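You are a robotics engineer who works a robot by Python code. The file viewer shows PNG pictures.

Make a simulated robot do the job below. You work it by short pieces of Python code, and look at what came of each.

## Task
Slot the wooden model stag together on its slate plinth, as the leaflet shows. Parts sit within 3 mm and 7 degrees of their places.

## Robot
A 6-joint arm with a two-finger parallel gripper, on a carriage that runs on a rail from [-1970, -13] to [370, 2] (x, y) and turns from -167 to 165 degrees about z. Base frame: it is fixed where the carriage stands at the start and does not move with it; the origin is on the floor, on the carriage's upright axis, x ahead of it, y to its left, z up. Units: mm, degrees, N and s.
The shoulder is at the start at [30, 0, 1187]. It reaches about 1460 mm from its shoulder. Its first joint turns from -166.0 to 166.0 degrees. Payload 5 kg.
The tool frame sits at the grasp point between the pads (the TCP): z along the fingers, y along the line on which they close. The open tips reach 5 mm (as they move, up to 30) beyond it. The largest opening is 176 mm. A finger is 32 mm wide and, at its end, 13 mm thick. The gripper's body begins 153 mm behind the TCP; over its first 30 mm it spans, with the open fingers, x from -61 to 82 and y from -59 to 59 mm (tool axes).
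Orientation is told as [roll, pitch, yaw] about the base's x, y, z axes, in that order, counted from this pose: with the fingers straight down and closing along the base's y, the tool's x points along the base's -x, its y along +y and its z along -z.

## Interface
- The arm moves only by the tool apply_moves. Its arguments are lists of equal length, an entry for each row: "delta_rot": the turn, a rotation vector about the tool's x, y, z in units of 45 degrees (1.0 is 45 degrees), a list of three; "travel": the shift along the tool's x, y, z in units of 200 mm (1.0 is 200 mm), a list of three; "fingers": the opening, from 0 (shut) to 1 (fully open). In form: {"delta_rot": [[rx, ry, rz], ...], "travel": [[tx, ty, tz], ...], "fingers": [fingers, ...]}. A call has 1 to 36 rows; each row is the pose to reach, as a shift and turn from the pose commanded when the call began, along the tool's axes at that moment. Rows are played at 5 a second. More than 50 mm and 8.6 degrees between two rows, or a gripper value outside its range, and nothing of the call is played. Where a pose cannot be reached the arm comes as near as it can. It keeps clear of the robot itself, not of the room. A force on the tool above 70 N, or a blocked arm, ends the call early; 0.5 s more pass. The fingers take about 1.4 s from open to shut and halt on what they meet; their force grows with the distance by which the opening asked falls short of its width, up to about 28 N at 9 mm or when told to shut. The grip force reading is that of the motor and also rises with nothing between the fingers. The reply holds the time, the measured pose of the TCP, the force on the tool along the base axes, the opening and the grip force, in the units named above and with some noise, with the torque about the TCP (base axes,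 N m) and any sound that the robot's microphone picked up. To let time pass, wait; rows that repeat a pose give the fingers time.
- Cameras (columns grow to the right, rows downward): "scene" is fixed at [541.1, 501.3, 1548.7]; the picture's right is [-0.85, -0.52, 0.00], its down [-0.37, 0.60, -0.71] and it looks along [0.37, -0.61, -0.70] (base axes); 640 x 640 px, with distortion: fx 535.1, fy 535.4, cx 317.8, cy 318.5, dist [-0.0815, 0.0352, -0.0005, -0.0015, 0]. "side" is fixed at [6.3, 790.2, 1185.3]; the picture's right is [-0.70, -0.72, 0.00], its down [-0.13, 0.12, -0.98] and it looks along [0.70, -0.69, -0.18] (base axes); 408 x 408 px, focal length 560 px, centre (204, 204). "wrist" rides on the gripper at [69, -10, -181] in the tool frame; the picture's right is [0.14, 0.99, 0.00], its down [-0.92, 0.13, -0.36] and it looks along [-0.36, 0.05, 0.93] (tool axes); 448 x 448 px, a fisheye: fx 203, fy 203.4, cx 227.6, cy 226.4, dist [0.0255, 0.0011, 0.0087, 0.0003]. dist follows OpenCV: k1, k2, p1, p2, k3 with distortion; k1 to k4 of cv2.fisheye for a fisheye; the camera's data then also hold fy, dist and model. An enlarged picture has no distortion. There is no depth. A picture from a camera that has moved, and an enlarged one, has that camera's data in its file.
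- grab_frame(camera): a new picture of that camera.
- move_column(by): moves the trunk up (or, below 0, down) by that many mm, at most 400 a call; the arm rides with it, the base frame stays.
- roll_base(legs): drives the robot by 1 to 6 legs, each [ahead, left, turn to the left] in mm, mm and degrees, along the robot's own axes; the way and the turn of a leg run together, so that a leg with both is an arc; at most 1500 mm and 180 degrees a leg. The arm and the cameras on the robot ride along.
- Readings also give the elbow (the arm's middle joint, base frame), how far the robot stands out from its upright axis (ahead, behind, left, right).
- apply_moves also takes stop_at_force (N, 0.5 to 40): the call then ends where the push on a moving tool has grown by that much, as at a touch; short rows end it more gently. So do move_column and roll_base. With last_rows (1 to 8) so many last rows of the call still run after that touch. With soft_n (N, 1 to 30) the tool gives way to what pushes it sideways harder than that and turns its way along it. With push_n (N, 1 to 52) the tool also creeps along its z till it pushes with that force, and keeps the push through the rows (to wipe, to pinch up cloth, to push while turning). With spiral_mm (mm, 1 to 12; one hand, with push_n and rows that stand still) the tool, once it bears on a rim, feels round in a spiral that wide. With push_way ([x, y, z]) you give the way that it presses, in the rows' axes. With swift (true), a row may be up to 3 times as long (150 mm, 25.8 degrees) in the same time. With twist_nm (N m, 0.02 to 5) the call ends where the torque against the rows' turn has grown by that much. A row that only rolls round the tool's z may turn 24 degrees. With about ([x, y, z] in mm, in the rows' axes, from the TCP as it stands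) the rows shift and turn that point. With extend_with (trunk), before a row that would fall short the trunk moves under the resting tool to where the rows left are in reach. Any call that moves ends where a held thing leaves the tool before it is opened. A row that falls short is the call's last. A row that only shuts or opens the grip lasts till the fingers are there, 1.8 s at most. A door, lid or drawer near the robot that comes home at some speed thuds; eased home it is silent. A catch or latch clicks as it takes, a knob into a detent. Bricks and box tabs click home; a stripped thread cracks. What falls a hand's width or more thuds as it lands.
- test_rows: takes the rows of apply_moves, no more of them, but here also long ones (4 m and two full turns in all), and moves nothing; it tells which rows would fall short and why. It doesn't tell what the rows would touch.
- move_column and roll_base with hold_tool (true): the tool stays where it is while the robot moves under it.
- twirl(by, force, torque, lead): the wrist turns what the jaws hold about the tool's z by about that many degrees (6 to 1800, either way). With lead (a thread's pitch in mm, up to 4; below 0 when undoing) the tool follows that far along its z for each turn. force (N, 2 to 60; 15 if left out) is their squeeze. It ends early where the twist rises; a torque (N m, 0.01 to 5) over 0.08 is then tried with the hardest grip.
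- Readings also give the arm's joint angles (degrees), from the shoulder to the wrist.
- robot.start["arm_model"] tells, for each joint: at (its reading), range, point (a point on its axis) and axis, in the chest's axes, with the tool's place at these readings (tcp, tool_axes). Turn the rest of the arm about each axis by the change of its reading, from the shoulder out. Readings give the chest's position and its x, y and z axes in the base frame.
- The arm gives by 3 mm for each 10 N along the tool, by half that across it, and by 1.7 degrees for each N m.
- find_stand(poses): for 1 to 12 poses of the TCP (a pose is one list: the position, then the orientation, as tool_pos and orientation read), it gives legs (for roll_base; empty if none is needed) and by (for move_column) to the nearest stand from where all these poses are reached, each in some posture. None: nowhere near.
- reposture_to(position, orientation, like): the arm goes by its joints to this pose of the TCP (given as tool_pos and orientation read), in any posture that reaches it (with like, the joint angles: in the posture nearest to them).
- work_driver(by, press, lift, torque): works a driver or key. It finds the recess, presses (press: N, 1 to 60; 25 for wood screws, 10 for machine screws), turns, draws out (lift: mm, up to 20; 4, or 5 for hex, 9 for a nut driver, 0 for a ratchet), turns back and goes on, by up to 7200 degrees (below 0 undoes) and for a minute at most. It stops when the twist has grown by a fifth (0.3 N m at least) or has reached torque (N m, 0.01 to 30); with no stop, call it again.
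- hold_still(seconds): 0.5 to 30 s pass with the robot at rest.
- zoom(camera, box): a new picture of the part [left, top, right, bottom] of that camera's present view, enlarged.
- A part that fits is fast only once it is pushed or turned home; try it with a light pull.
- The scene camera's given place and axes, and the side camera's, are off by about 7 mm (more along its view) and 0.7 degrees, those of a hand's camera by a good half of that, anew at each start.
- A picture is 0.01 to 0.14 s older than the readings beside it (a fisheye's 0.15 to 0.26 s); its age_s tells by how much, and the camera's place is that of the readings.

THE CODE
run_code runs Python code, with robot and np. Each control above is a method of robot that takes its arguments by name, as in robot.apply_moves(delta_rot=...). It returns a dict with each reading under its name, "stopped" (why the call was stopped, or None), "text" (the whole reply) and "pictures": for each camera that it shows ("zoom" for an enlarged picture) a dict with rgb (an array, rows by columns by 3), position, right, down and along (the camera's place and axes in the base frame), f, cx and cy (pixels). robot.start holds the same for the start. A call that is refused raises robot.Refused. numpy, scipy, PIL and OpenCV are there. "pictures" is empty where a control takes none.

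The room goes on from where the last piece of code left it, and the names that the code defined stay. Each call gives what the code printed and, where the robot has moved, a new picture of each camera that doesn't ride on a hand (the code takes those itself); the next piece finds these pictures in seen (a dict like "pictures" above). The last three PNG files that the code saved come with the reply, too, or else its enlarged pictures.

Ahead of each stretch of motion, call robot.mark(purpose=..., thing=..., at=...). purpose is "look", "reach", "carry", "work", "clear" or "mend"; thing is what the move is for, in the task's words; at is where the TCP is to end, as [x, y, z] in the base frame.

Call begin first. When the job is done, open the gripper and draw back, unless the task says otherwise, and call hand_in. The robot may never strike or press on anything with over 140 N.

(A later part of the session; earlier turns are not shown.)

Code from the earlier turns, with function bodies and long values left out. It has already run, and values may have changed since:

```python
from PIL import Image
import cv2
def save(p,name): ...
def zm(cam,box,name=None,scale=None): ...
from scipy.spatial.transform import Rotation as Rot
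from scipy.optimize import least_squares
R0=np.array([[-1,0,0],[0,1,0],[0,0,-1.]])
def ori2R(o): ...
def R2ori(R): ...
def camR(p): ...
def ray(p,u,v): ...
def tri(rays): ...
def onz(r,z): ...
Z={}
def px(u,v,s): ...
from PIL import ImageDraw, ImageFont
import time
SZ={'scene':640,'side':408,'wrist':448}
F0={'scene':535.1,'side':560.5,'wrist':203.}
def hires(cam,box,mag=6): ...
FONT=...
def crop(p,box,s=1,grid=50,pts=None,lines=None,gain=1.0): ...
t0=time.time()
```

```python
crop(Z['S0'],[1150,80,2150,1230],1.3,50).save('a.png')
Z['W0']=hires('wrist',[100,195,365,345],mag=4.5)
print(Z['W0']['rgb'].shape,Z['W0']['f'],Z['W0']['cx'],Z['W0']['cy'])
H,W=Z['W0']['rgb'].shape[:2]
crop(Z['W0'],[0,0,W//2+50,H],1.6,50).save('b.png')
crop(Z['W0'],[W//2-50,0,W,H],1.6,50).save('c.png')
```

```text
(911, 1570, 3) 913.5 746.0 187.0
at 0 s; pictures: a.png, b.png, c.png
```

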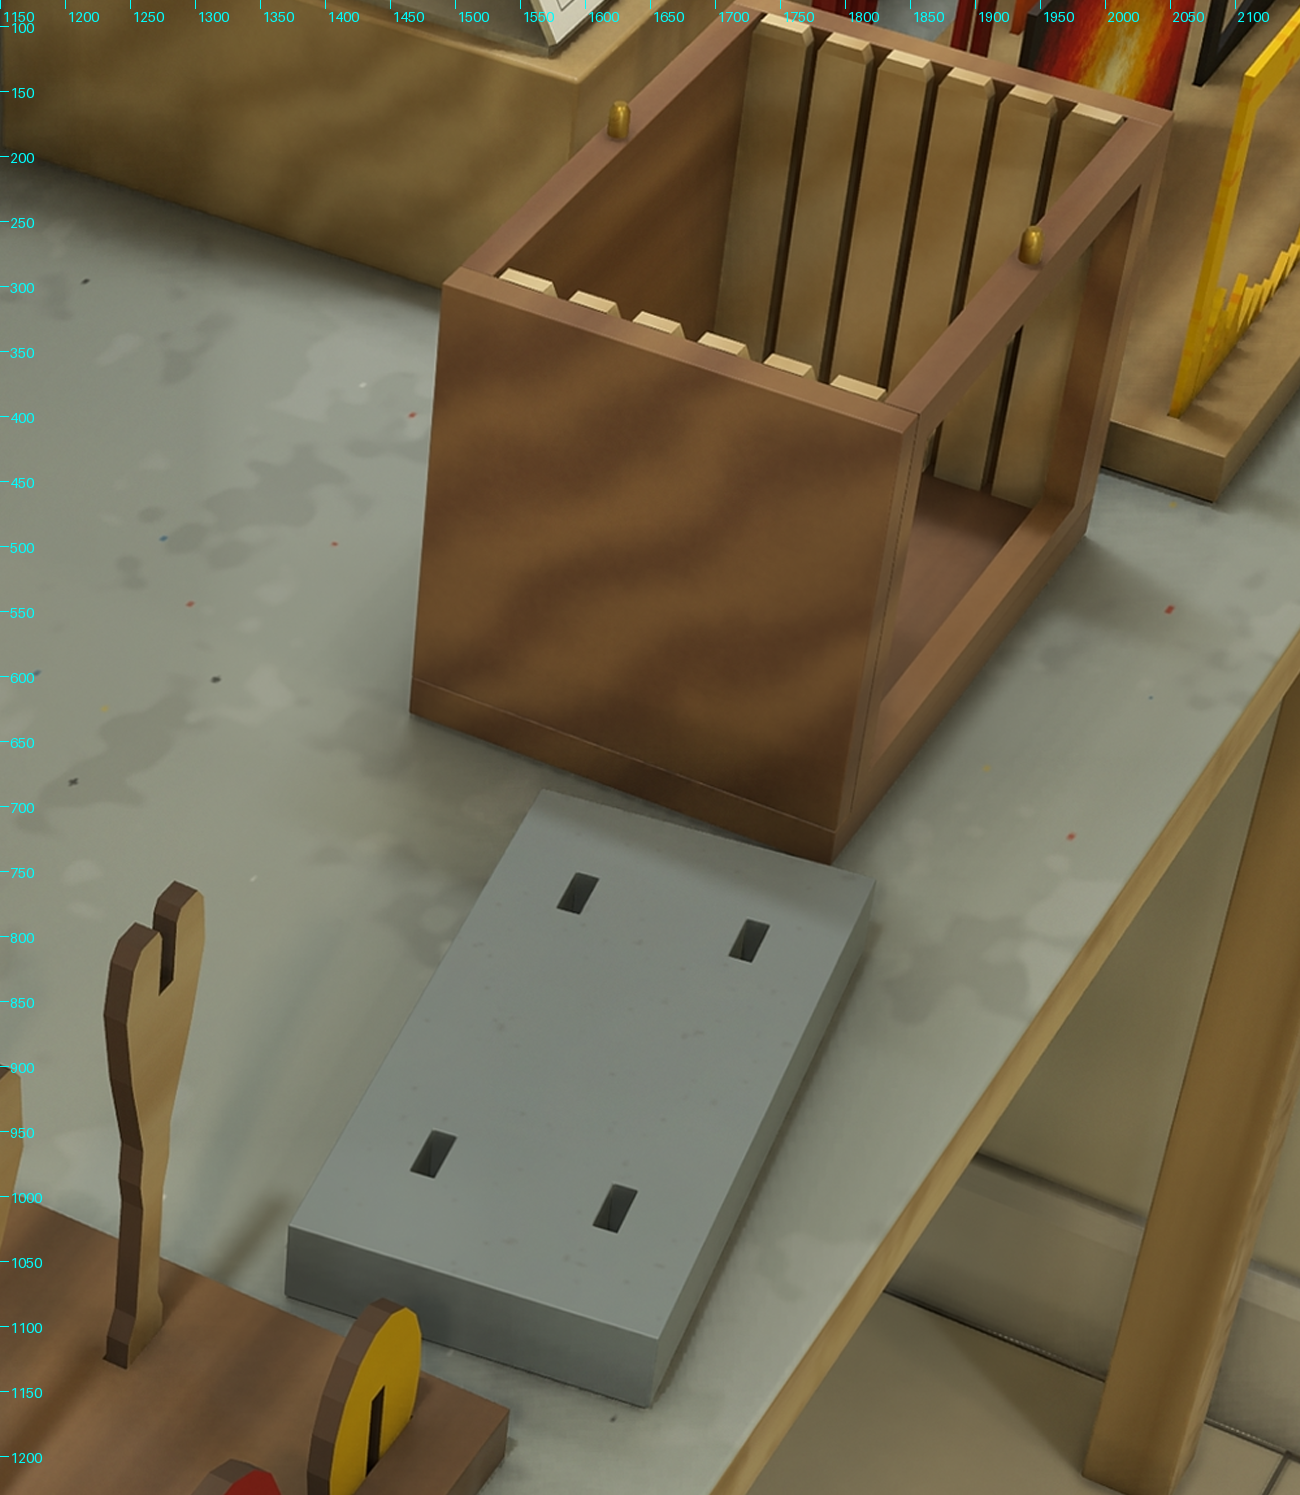

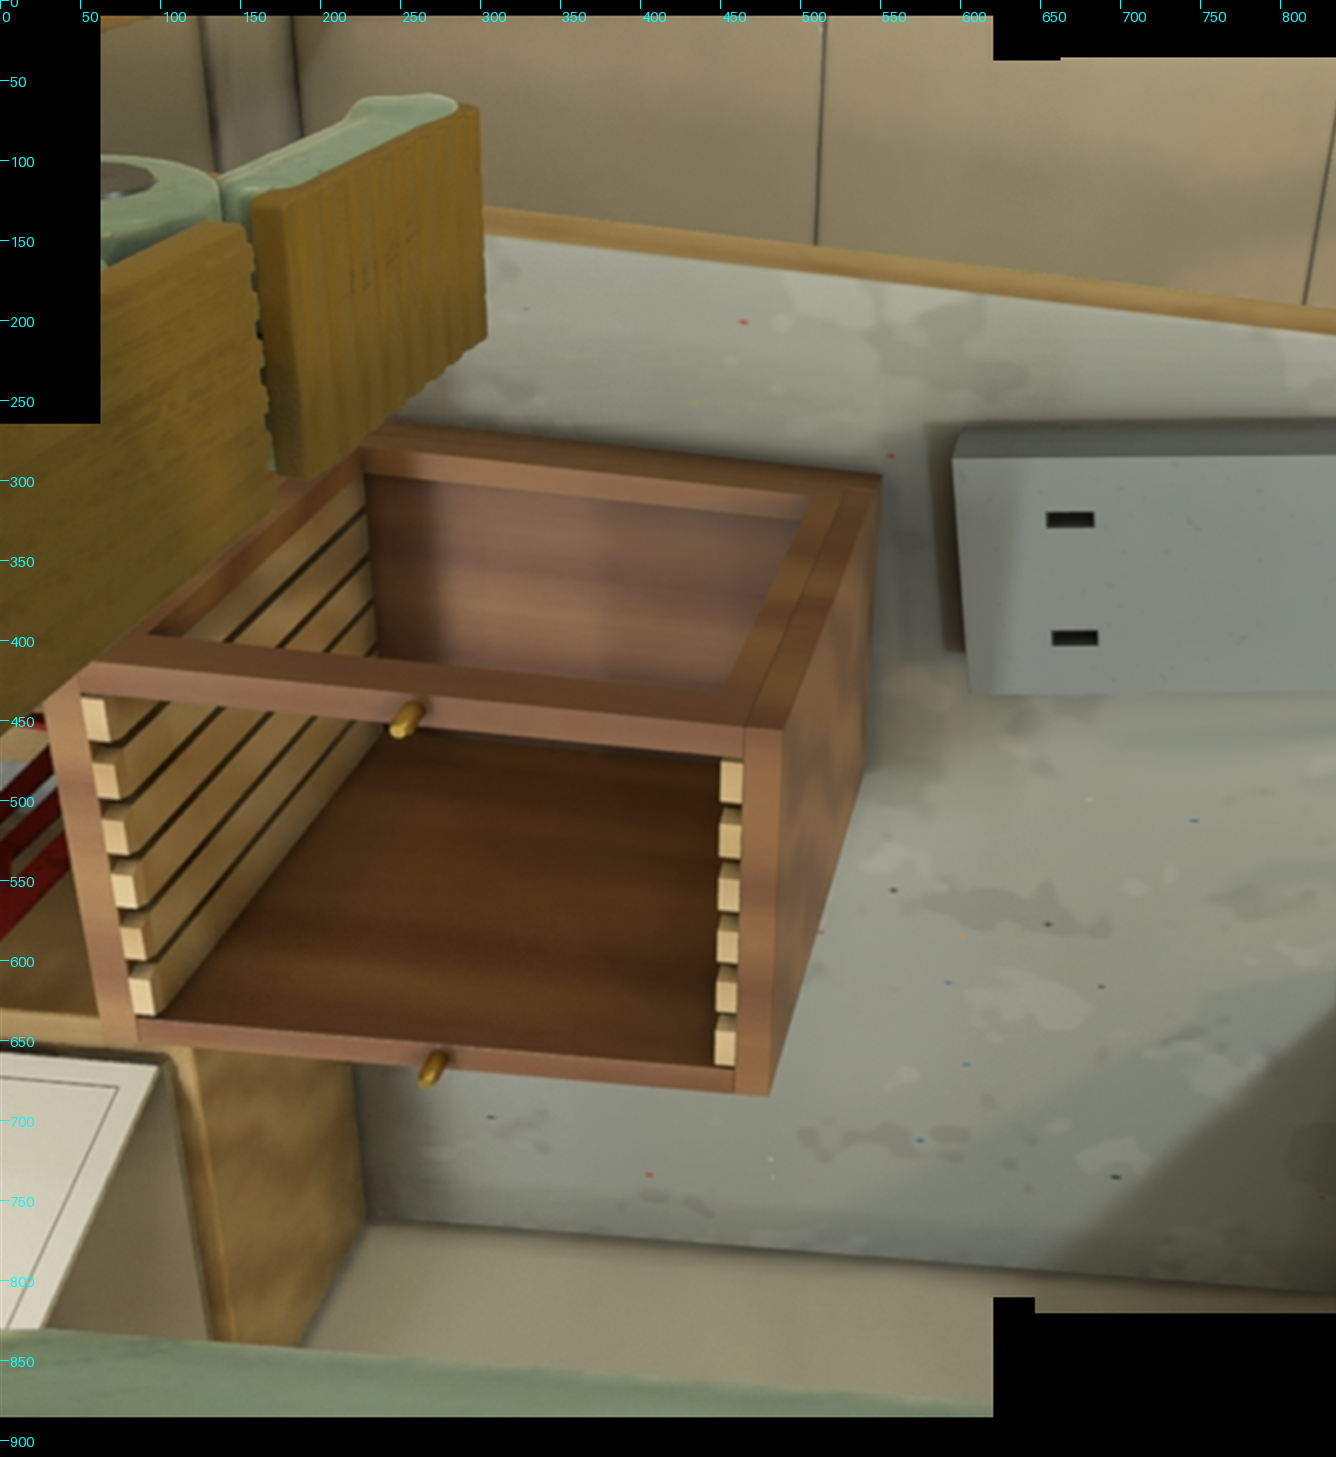

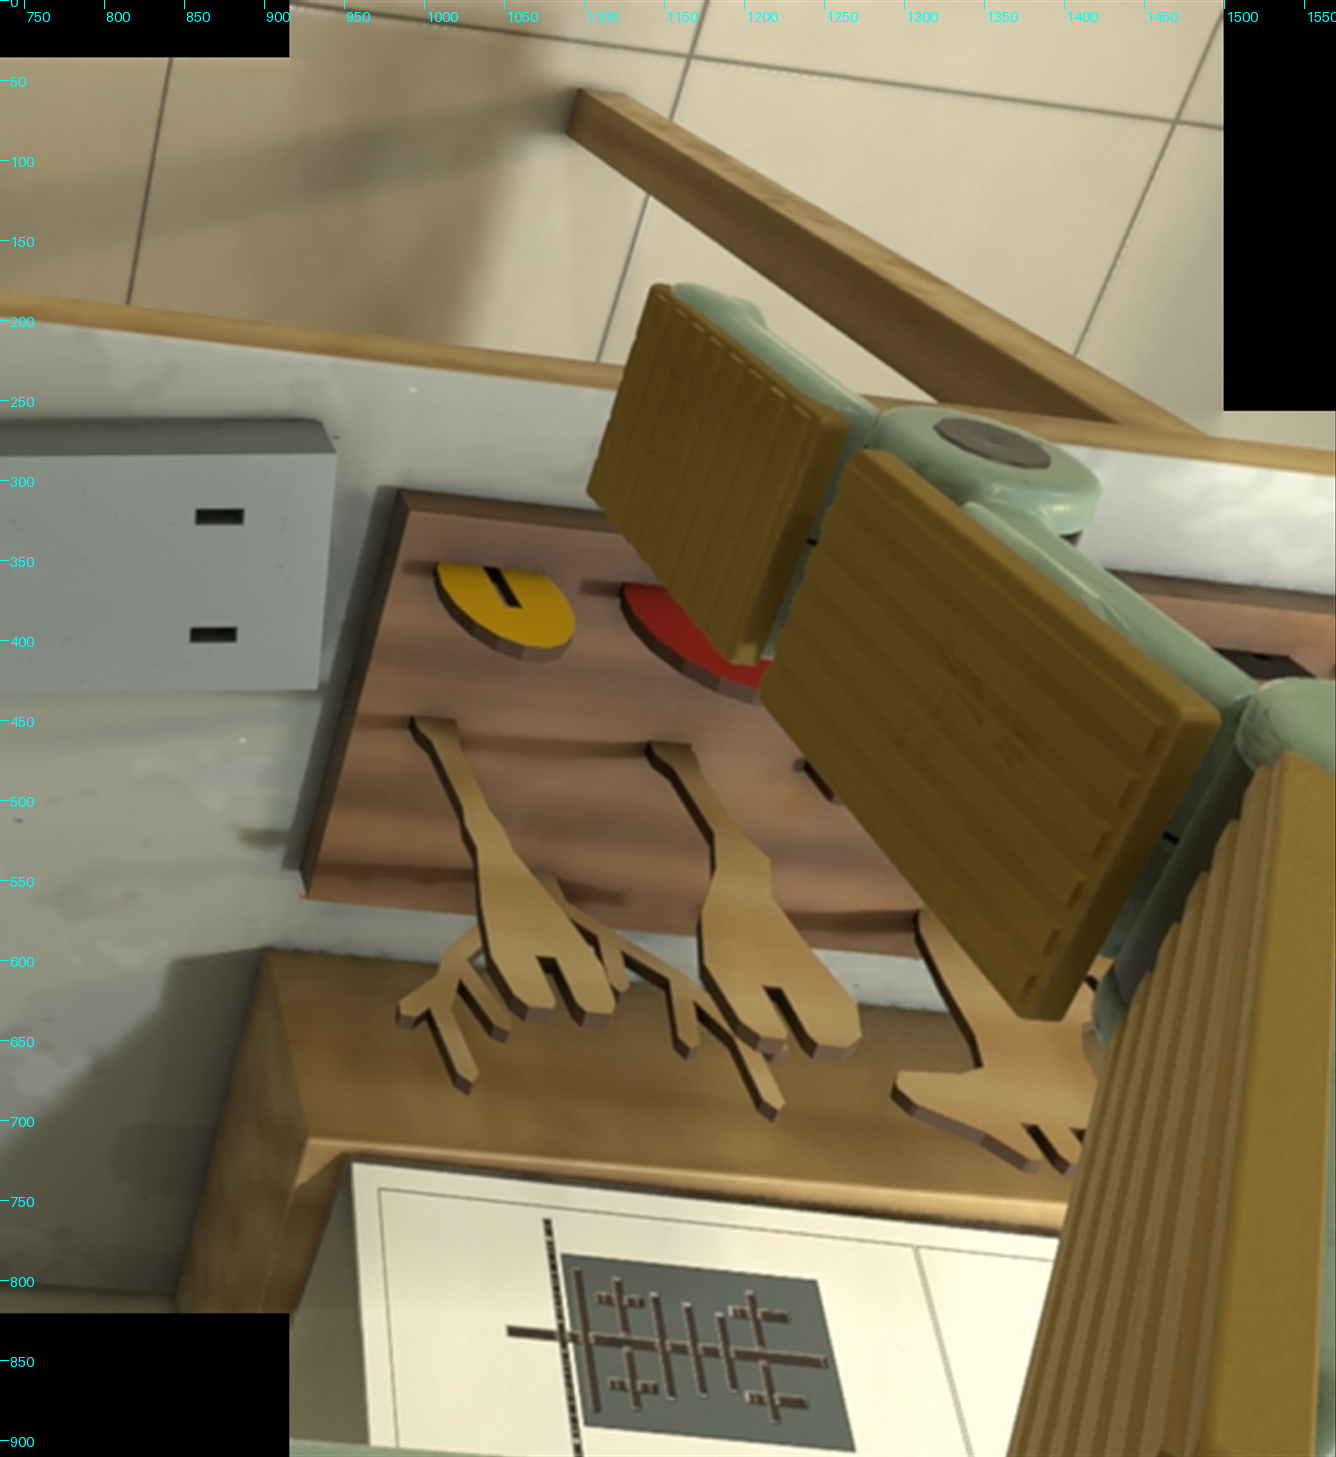

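```python
V={'A':('S0',150,1500,1.5),'B':('S0',500,800,1.5),'C':('S0',800,1100,1.5),'E':('S0',1150,80,1.3),
   'Da':('D0',180,280,2),'Db':('D0',780,170,2),'Dc':('D0',1380,50,2),'Wa':('W0',0,0,1.6),'Wb':('W0',735,0,1.6),'Sg':('S0g',0,0,1),'Dg':('D0g',0,0,1.5)}
RAW={
'rk_t_n+':[('A',815,1208),('Da',657,1221)],'rk_b_n+':[('A',826,1252),('Da',662,1333)],
'rk_t_n-':[('C',1113,97),('Db',1389,841),('Wb',410,509)],'rk_t_f-':[('B',853,238),('Db',742,661),('Wb',307,897)],
'L1l':[('A',448,336),('Da',551,283)],'L1r':[('A',476,306),('Da',586,277)],
'L2l':[('B',246,1064),('Da',948,210)],'L2r':[('B',270,1036),('Da',980,204)],
'L3l':[('B',943,279),('Db',677,243),('Wb',781,988)],'L3r':[('B',960,259),('Db',701,239),('Wb',763,986)],
'L4l':[('B',1159,68),('Db',966,190),('Wb',555,957)],'L4r':[('B',1175,50),('Db',988,187),('Wb',537,956)],
'or_r':[('A',863,846),('Da',815,937)],'rd_r':[('C',783,291),('Db',923,774)],'ye_r':[('C',968,68),('Db',1205,722),('Wb',506,607)],
'hd1r':[('B',217,661),('Da',1076,177)],'hd2l':[('B',257,622),('Da',1126,167),('Wb',1036,1125)],'hd2r':[('B',278,600),('Da',1154,162),('Wb',1020,1124)],
'hF-':[('E',578,893),('Dc',474,811),('Wa',1074.5,637.5)],'hN-':[('E',749,941),('Dc',674,846),('Wa',1070,519.5)],
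'hF+':[('E',433,1154),('Dc',186,922),('Wb',213.5,634.5)],'hN+':[('E',615,1208),('Dc',392,964),('Wb',219.5,516)],
'cN+':[('E',659,1339),('Dc',393,1031),('Wb',335,453)],'cN-':[('E',877,881),('Dc',863,827),('Wa',952,458)],'cF-':[('E',542,788),('Dc',471,758),('Wa',970,694)],'cF+':[('E',289,1226),('Wb',317,689)],
'bx_t_n+':[('E',902,433),('Dc',870,243),('Wa',782,730)],'bx_t_f+':[('E',444,284),('Dc',383,170),('Wa',769,1095)],'bx_t_n-':[('E',1172,113),('Dc',1353,145)],
'bx_b_f+':[('E',410,712),('Dc',368,784)],'bx_b_n-':[('E',1086,534),('Dc',1324,745)],
'sp1':[('E',1071,836),('Dc',1184,904),('Wa',743,322)],'sp2':[('E',1169,609),('Dc',1408,796)],'sp3':[('E',216,679),('Dc',140,757),('Wa',893,890)],
'sp4':[('E',73,782),('Db',1123,557),('Wa',1048,924)],'sp5':[('E',86,281),('Dc',137,553),('Wa',491,1117)],'sp6':[('E',613,1419),('Dc',344,1162),('Wb',336,437)],
'lf1':[('B',55,299),('Da',1051,69),('Wb',817,1281)],'lf2':[('Db',245,222),('Wb',562,1254)],
'T:sTL':[('Sg',330,289),('Dg',158,269)],'T:sTR':[('Sg',638,348),('Dg',400,249)],'T:sBL':[('Sg',251,571),('Dg',146,533)],'T:sBR':[('Sg',538,636),('Dg',385,523)],
'T:p-n':[('Sg',404,1031),('Dg',606,1248),('Wa',479,108)],'T:p-f':[('Dg',488,1240),('Wa',487,337)],'T:p+n':[('Wb',652,287)],'T:p+f':[('Wb',587,491)],
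}
OBS=[]  # (point, picture key, u, v, sigma)
for k,os_ in RAW.items():
    for v,a,b in os_:
        n,l,t,s=V[v];OBS.append((k,n,l+a/s,t+b/s,1.0))
w=robot.start['pictures']['wrist']
HE_R=R0.T@camR(w); HE_R=Rot.from_matrix(HE_R).as_matrix(); HE_t=np.array([69.,-10,-181]); print(R0.T@(w['position']-np.array(robot.start['tool_pos'])))
POSE={0:(np.array(w['position'])-R0@HE_t,R0.copy())}
for k in ['S0','D0','S0g','D0g','W0']: Z[k]['pose']=0
NOM={c:(np.array(robot.start['pictures'][c]['position']),Rot.from_matrix(camR(robot.start['pictures'][c])).as_matrix()) for c in ['scene','side']}
NOM['wrist']=(HE_t,HE_R)
CAL={c:np.zeros(6) for c in NOM}
def rv(d): return Rot.from_rotvec(np.radians(d)).as_matrix()
def campose(cam,pose,cal=None):
    c=(cal or CAL)[cam];t,R=NOM[cam];t=t+c[:3];R=rv(c[3:])@R
    if cam=='wrist':
        P,Q=pose;return P+Q@t,Q@R
    return t,R
def toolpts(g):
    a,b,z1,z2,px_,py_,pz=g
    return {'T:sTL':[-a,b,z1],'T:sTR':[a,b,z1],'T:sBL':[-a,b,z2],'T:sBR':[a,b,z2],'T:p-n':[px_,-py_,pz],'T:p-f':[-px_,-py_,pz],'T:p+n':[px_,py_,pz],'T:p+f':[-px_,py_,pz]}
G=np.array([37,59,-235,-160,16,88,5.])
PTS={};DP={}
LEVEL=[['hF-','hN-','hF+','hN+','cN+','cN-','cF-','cF+'],['rk_t_n+','rk_t_n-','rk_t_f-'],['sp1','sp2','sp3','sp4','sp5','sp6','rk_b_n+','bx_b_f+','bx_b_n-'],['bx_t_n+','bx_t_f+','bx_t_n-']]
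VERT=[('bx_t_f+','bx_b_f+'),('bx_t_n-','bx_b_n-')]
def getpose(i):
    P,Q=POSE[i];d=DP.get(i,np.zeros(6));return P+d[:3],rv(d[3:])@Q
def cp(p): return campose(p['cam'],getpose(p['pose']) if p['cam']=='wrist' else None)
def cray(p,u,v):
    t,R=cp(p);d=R@np.array([(u-p['cx'])/p['f'],(v-p['cy'])/p['f'],1]);return t,d/np.linalg.norm(d)
def proj(p,X):
    t,R=cp(p);c=(np.asarray(X,float)-t)@R;return np.stack([c[...,0]/c[...,2]*p['f']+p['cx'],c[...,1]/c[...,2]*p['f']+p['cy']],-1)
def BA(verbose=True,sp=0.4,sr=0.06):
    global G
    names=sorted({o[0] for o in OBS if not o[0].startswith('T:')})
    names=[n for n in names if len({(Z[o[1]]['cam'],Z[o[1]]['pose'] if Z[o[1]]['cam']=='wrist' else 0) for o in OBS if o[0]==n})>1]
    for n in names:
        if n not in PTS: PTS[n]=tri([cray(Z[o[1]],o[2],o[3]) for o in OBS if o[0]==n])[0]
    ob=[o for o in OBS if o[0] in names or o[0].startswith('T:')]
    ps=sorted({Z[o[1]]['pose'] for o in ob if Z[o[1]]['cam']=='wrist' or o[0].startswith('T:')})
    cams=['scene','side','wrist']
    x0=np.concatenate([np.concatenate([CAL[c] for c in cams]),G,np.concatenate([DP.get(i,np.zeros(6)) for i in ps]),np.concatenate([PTS[n] for n in names])])
    def unp(x):
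        cal={c:x[6*i:6*i+6] for i,c in enumerate(cams)};g=x[18:25];dp={p:x[25+6*i:31+6*i] for i,p in enumerate(ps)};k=25+6*len(ps)
        return cal,g,dp,{n:x[k+3*i:k+3*i+3] for i,n in enumerate(names)}
    def res(x):
        cal,g,dp,pts=unp(x);tp=toolpts(g);r=[]
        po={i:(POSE[i][0]+dp[i][:3],rv(dp[i][3:])@POSE[i][1]) for i in ps}
        cc={('wrist',i):campose('wrist',po[i],cal) for i in ps};fx={c:campose(c,None,cal) for c in cams[:2]}
        for n,k,u,v,s in ob:
            p=Z[k];t,R=cc[('wrist',p['pose'])] if p['cam']=='wrist' else fx[p['cam']]
            X=po[p['pose']][0]+po[p['pose']][1]@tp[n] if n.startswith('T:') else pts[n]
            c=(X-t)@R;r+=[(c[0]/c[2]*p['f']+p['cx']-u)/s,(c[1]/c[2]*p['f']+p['cy']-v)/s]
        for c in cams:
            k=0.6 if c=='wrist' else 1; r+=list(cal[c][:3]/(6*k))+list(cal[c][3:]/(0.5*k))
        r+=[(g[4]-16)/1,(g[5]-88)/0.5,(g[6]-5)/0.7,(g[1]-59)/1.]
        for i in ps: r+=list(dp[i][:3]/sp)+list(dp[i][3:]/sr)
        for L in LEVEL:
            zs=np.array([pts[n][2] for n in L if n in pts]);r+=list((zs-zs.mean())/0.15)
        for a,b in VERT: r+=list((pts[a]-pts[b])[:2]/0.2)
        return np.array(r)
    s=least_squares(res,x0,loss='soft_l1',f_scale=2,x_scale='jac')
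    cal,G,dp,pts=unp(s.x);CAL.update(cal);DP.update(dp);PTS.update(pts)
    r=res(s.x)[:2*len(ob)].reshape(-1,2)
    sd=np.sqrt(np.diag(np.linalg.inv(s.jac.T@s.jac)))
    if verbose:
        print('rms',np.sqrt((r**2).mean()).round(2),'n',len(ob))
        for o,e in zip(ob,r):
            if np.abs(e).max()>2: print('  big',o[0],o[1],e.round(1))
        for i,c in enumerate(cams): print(c,CAL[c].round(2),'sd',sd[6*i:6*i+6].round(2))
        print('G',G.round(1))
    return unp(sd)
np.set_printoptions(suppress=True,linewidth=160)
sd=BA()
for n in PTS: print(n,PTS[n].round(1),sd[3][n].round(1))
```

```text
[  69.2  -11.  -180.4]
rms 0.43 n 117
scene [-4.31  1.86 -6.26 -0.36  0.36  0.42] sd [1.41 2.78 2.05 0.06 0.06 0.09]
side [ 0.81 -3.54  1.42 -0.    0.35 -0.17] sd [3.02 3.86 1.28 0.04 0.06 0.09]
wrist [ 3.56  2.43  4.25 -0.77 -0.11 -0.09] sd [0.38 0.52 1.05 0.12 0.09 0.08]
G [  30.9   59.5 -224.3 -165.4   15.8   88.4    4.8]
L1l [888.9 250.5 933. ] [1.4 2.  1.2]
L1r [889.  244.3 932.8] [1.4 2.  1.2]
L2l [885.8 179.1 933.3] [1.3 1.8 1.2]
L2r [886.1 172.7 933.2] [1.3 1.8 1.2]
L3l [890.8 -28.6 933.2] [1.2 1.2 1.1]
L3r [890.8 -34.5 933.3] [1.2 1.2 1.1]
L4l [887.6 -99.9 933.5] [1.1 1.  1.1]
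L4r [ 887.5 -105.7  933.7] [1.1 1.  1.1]
bx_b_f+ [ 967.9 -378.6  799.2] [1.4 1.  1.4]
bx_b_n- [ 836.2 -570.6  799.1] [1.1 1.5 1.4]
bx_t_f+ [ 967.9 -378.5  942.9] [1.4 1.  1.1]
bx_t_n+ [ 834.8 -379.2  942.9] [0.9 0.8 1.1]
bx_t_n- [ 836.3 -570.6  942.9] [1.1 1.5 1.1]
cF+ [ 878.9 -151.3  824.3] [1.1 0.9 1.3]
cF- [ 906.2 -338.7  824.3] [1.2 0.9 1.3]
cN+ [ 784.5 -165.3  824.3] [0.9 0.9 1.3]
cN- [ 811.6 -352.2  824.3] [0.9 0.9 1.3]
hF+ [ 861.2 -193.   824.3] [1.1 0.9 1.3]
hF- [ 877.2 -303.8  824.3] [1.1 0.9 1.3]
hN+ [ 813.7 -200.   824.3] [0.9 0.8 1.3]
hN- [ 829.8 -310.7  824.3] [1.  0.8 1.3]
hd1r [955.8 103.6 914.6] [1.5 1.6 1.2]
hd2l [955.8  92.6 914.5] [1.4 1.6 1.2]
hd2r [955.8  86.7 914.7] [1.4 1.5 1.2]
lf1 [1041.2   47.2  912.2] [1.7 1.5 1.2]
lf2 [1038.8  -47.1  912.3] [1.7 1.3 1.2]
or_r [823.  249.9 844.4] [1.2 2.  1.4]
rd_r [824.7 -26.7 847.1] [1.1 1.2 1.4]
rk_b_n+ [804.3 290.2 799.1] [1.2 2.1 1.4]
rk_t_f- [ 982.4 -131.   816.4] [1.5 1.1 1.4]
rk_t_n+ [803.7 290.8 816.5] [1.2 2.1 1.4]
rk_t_n- [ 806.6 -132.2  816.4] [0.9 0.9 1.4]
sp1 [ 782.7 -430.   799. ] [0.9 1.  1.4]
sp2 [ 799.5 -547.5  799. ] [1.  1.5 1.4]
sp3 [1024.3 -362.8  799. ] [1.6 1.1 1.4]
sp4 [1033.8 -298.9  799. ] [1.7 1.1 1.4]
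sp5 [1172.1 -527.3  799.1] [2.2 1.7 1.4]
sp6 [ 790.3 -158.3  799. ] [0.9 0.9 1.4]
ye_r [ 825.5 -101.2  841.9] [1.  1.  1.3]
at 0 s; pictures: none, as the robot has not moved
```

```python
def rect(p,O,eu,ev,ur,vr,s=6,grid=10,gain=1.0,polys=None,lines=True):
    # picture on plane O+u*eu+v*ev ; u to the right, v up
    O,eu,ev=map(lambda a:np.array(a,float),(O,eu,ev))
    us=ur[0]+np.arange(int((ur[1]-ur[0])*s))/s; vs=vr[1]-np.arange(int((vr[1]-vr[0])*s))/s
    X=O+us[None,:,None]*eu+vs[:,None,None]*ev
    uv=proj(p,X).astype(np.float32)
    a=cv2.remap(p['rgb'],uv[...,0],uv[...,1],cv2.INTER_CUBIC)
    if gain!=1: a=np.clip(255*(a/255.)**(1/gain),0,255).astype(np.uint8)
    im=Image.fromarray(a)
    d=ImageDraw.Draw(im,'RGBA')
    if grid:
        for u in np.arange(np.ceil(ur[0]/grid)*grid,ur[1],grid):
            x=(u-ur[0])*s;d.line([(x,0),(x,im.height if lines else 8)],fill=(0,255,255,60 if lines else 255));d.text((x+2,0),'%g'%u,fill=(0,255,255),font=FONT)
        for v in np.arange(np.ceil(vr[0]/grid)*grid,vr[1],grid):
            y=(vr[1]-v)*s;d.line([(0,y),(im.width if lines else 8,y)],fill=(0,255,255,60 if lines else 255));d.text((0,y-15),'%g'%v,fill=(0,255,255),font=FONT)
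    for P in polys or []:
        d.line([((a-ur[0])*s,(vr[1]-b)*s) for a,b in P],fill=(0,255,0,200))
    return im
def vcat(ims):
    o=Image.new('RGB',(max(i.width for i in ims),sum(i.height for i in ims)));y=0
    for i in ims:o.paste(i,(0,y));y+=i.height
    return o
def hcat(ims):
    o=Image.new('RGB',(sum(i.width for i in ims),max(i.height for i in ims)));x=0
    for i in ims:o.paste(i,(x,0));x+=i.width
    return o
eu=np.array([0.0069,-1,0]);ez=np.array([0,0,1.])
vcat([rect(Z[k],[956.4,0,0],eu,ez,[-290,-40],[805,945],5.5,gain=1.3) for k in ['S0','D0']]).save('a.png')
vcat([rect(Z[k],[956.4,0,0],eu,ez,[-40,130],[805,945],5.5,gain=1.3) for k in ['S0','D0']]).save('b.png')
vcat([rect(Z[k],[824.7,0,0],eu,ez,r_,[805,890],5.5,gain=1.3) for r_ in ([-290,-60],[-110,140]) for k in ['S0','D0']]).save('c.png')
```

```text
at 0 s; pictures: a.png, b.png, c.png
```

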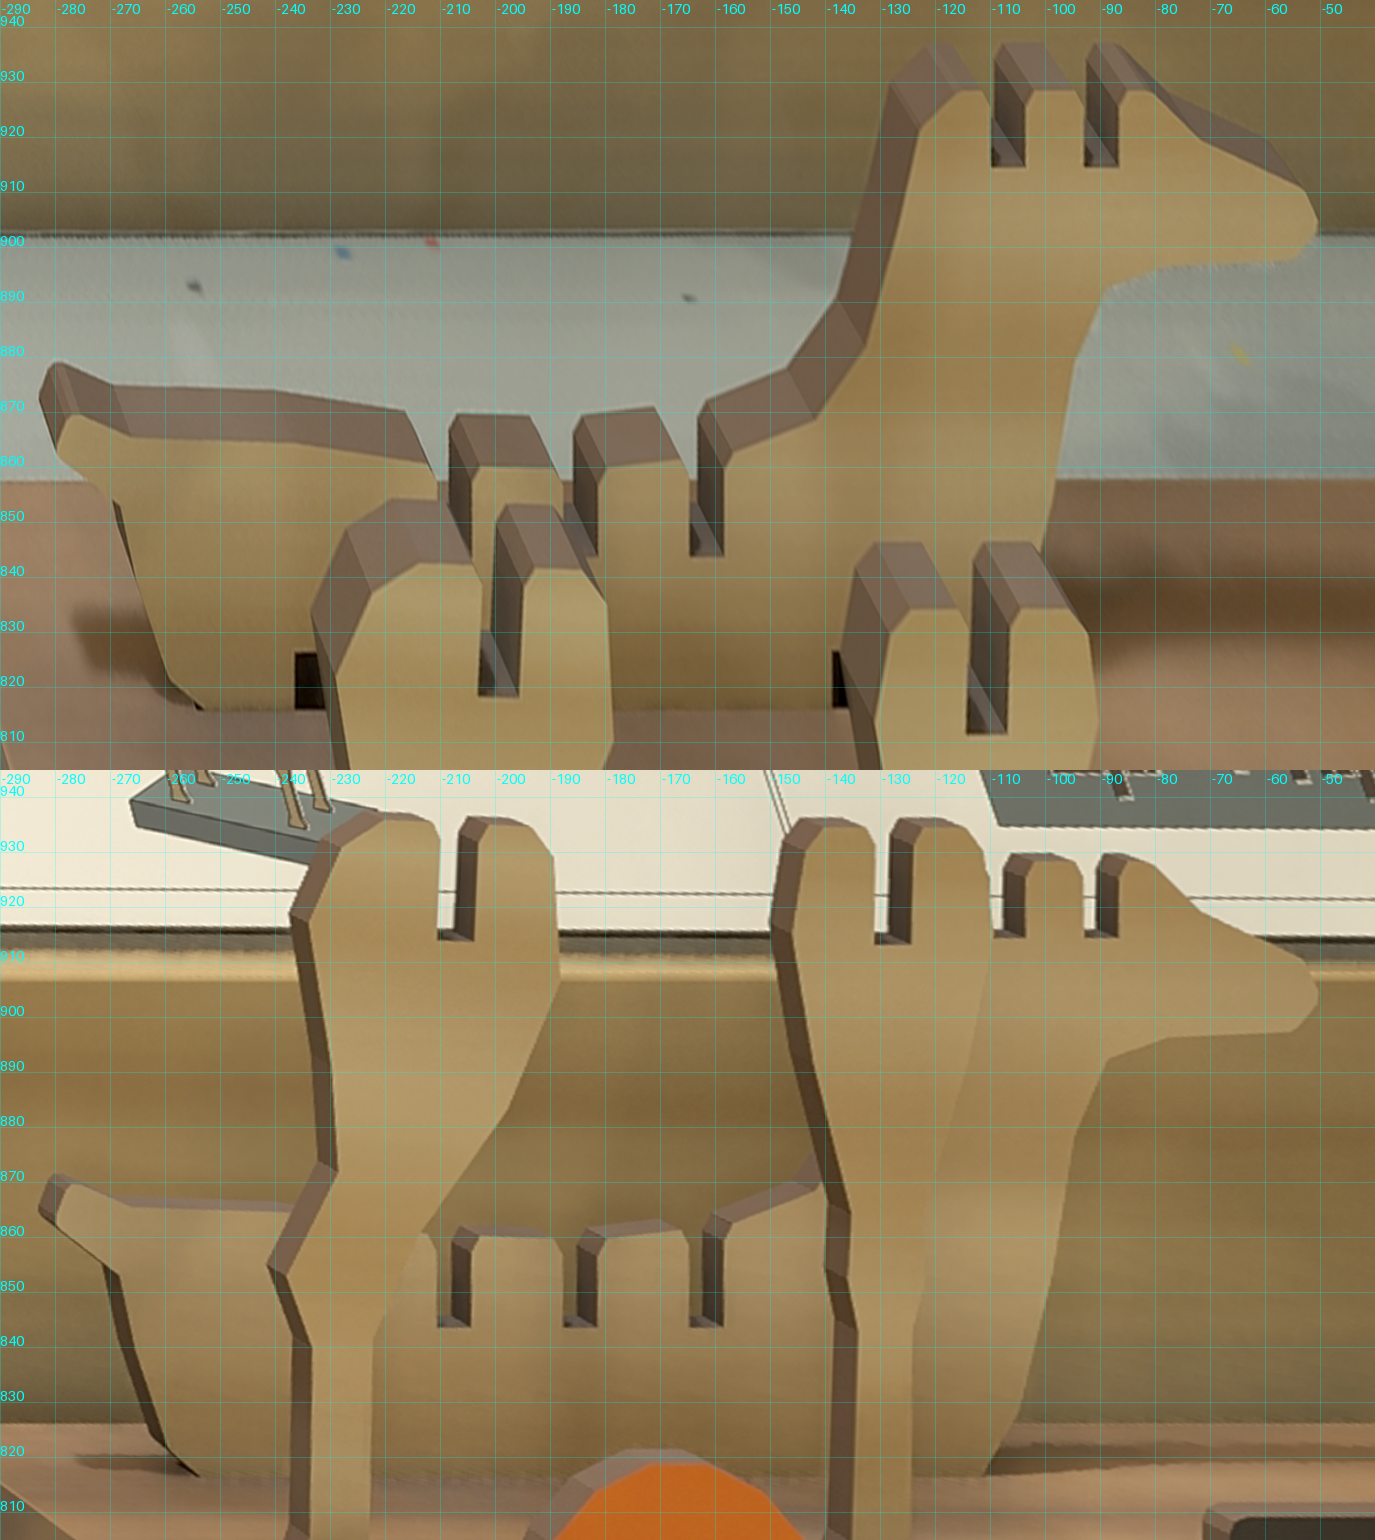

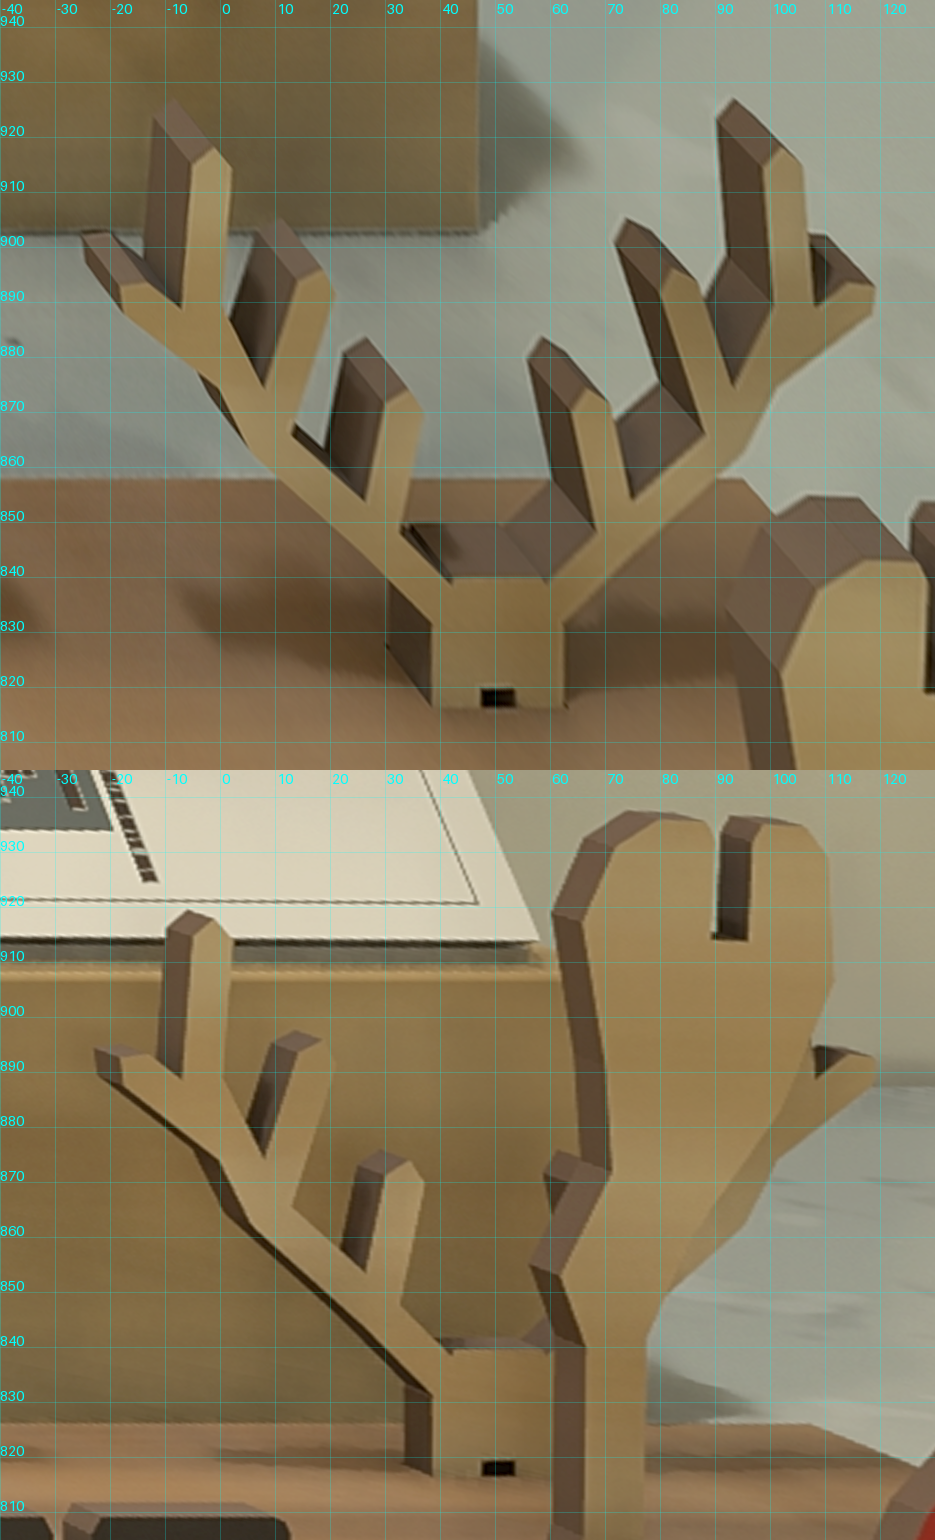

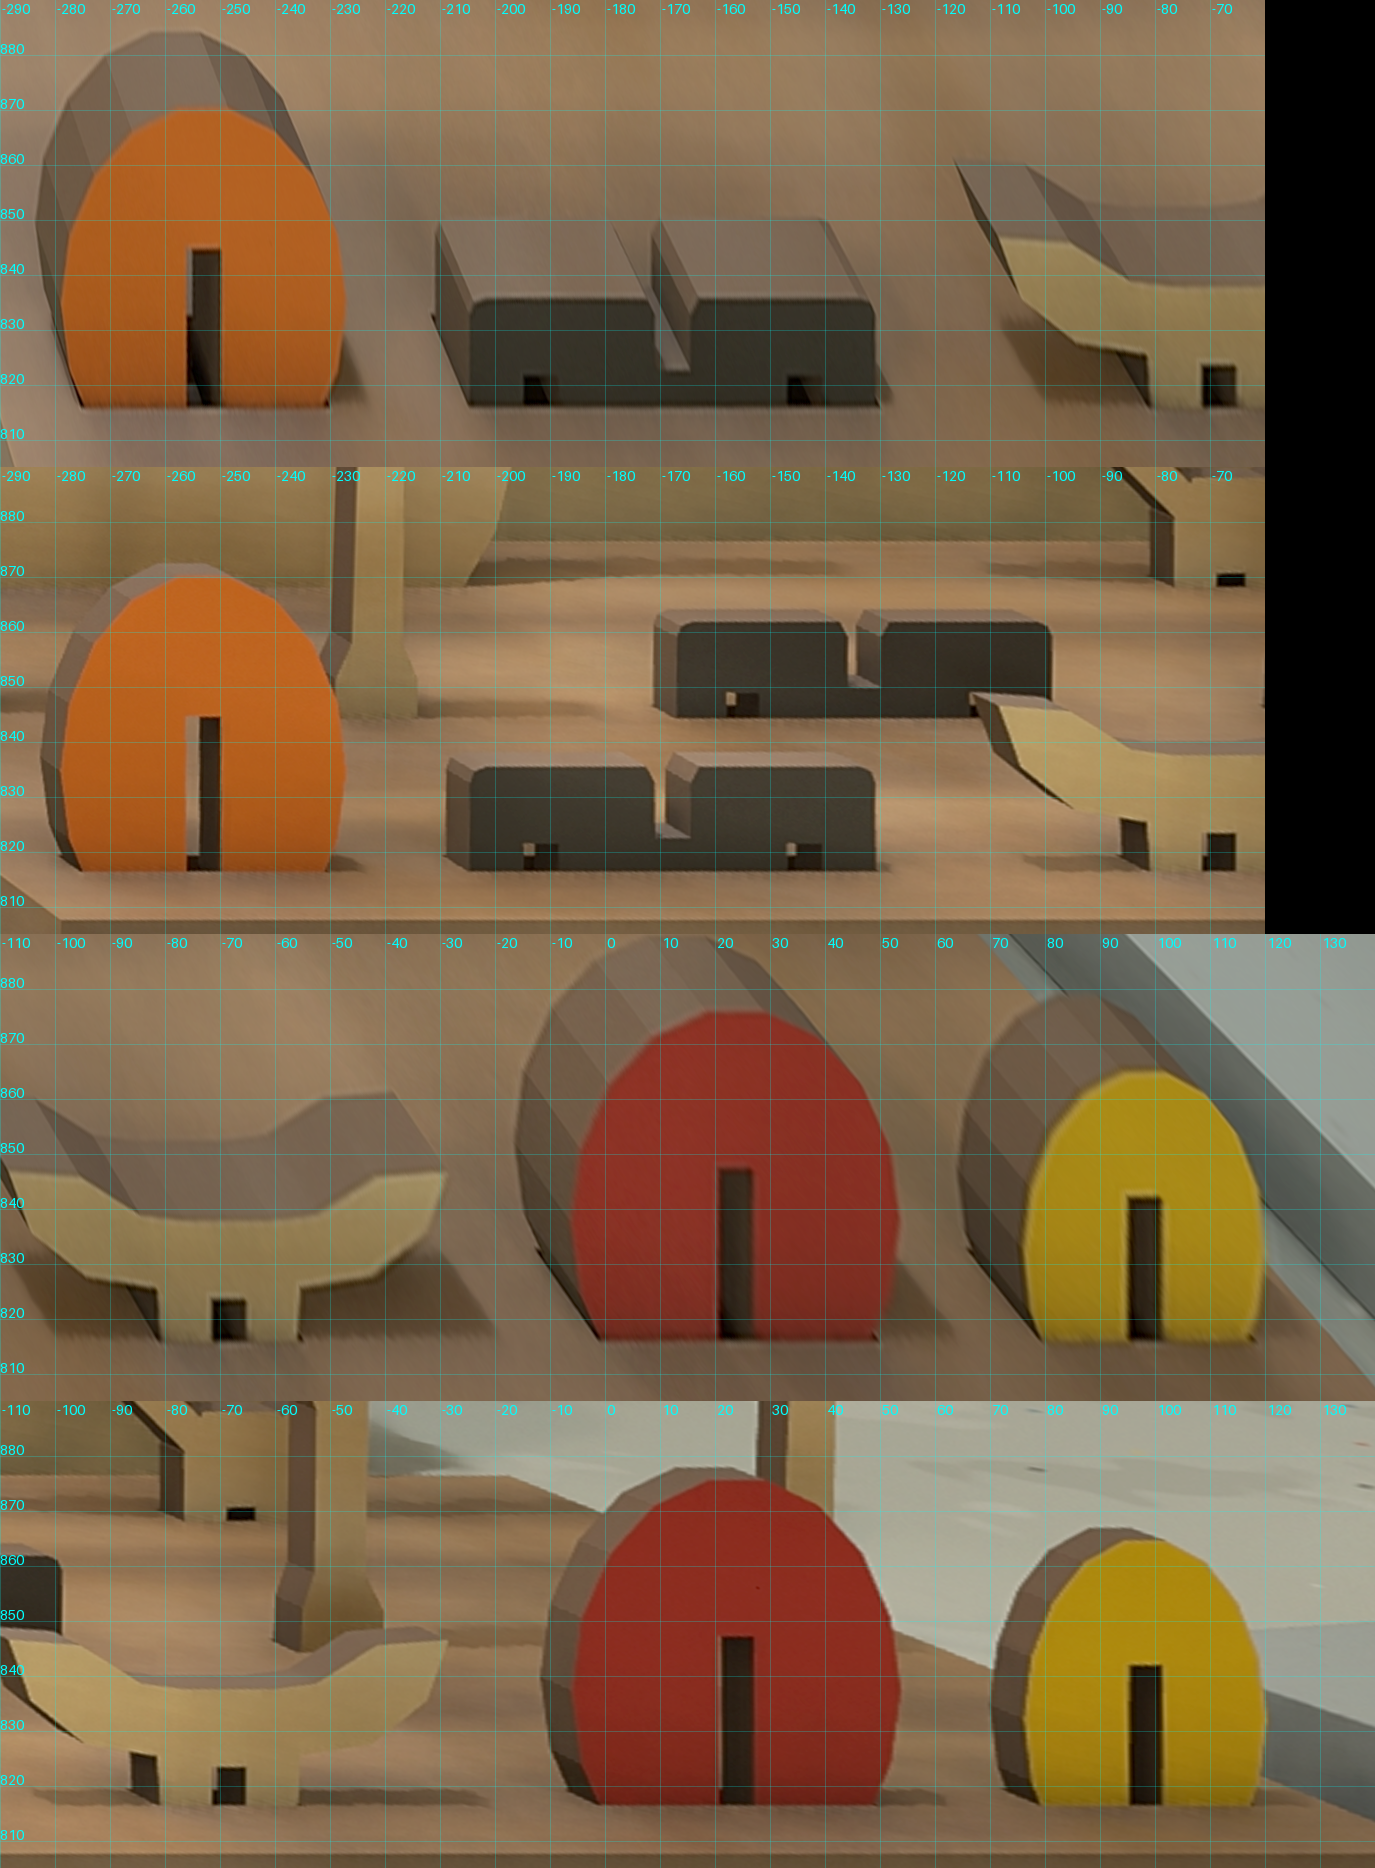

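```python
hcat([rect(Z[k],[889.6,0,0],eu,ez,[-285,-150],[805,965],5.5,gain=1.3) for k in ['S0','D0']]).save('a.png')
hcat([rect(Z[k],[889.6,0,0],eu,ez,[-5,130],[805,965],5.5,gain=1.3) for k in ['S0','D0']]).save('b.png')
PC=np.mean([PTS[k] for k in ['hF+','hF-','hN+','hN-']],0)
pu=(PTS['hF-']+PTS['hN-']-PTS['hF+']-PTS['hN+']);pu[2]=0;pu/=np.linalg.norm(pu);pv=np.cross(ez,pu)
print(PC,pu,pv,np.degrees(np.arctan2(pu[1],pu[0])))
vcat([rect(Z[k],PC,pu,pv,[-100,100],[-52,52],7,gain=1.3) for k in ['S0','W0']]).save('c.png')
```

```text
[ 845.46883801 -251.88309702  824.3335534 ] [ 0.14349389 -0.9896512   0.        ] [ 0.9896512   0.14349389 -0.        ] -81.74992651557059
at 0 s; pictures: a.png, b.png, c.png
```

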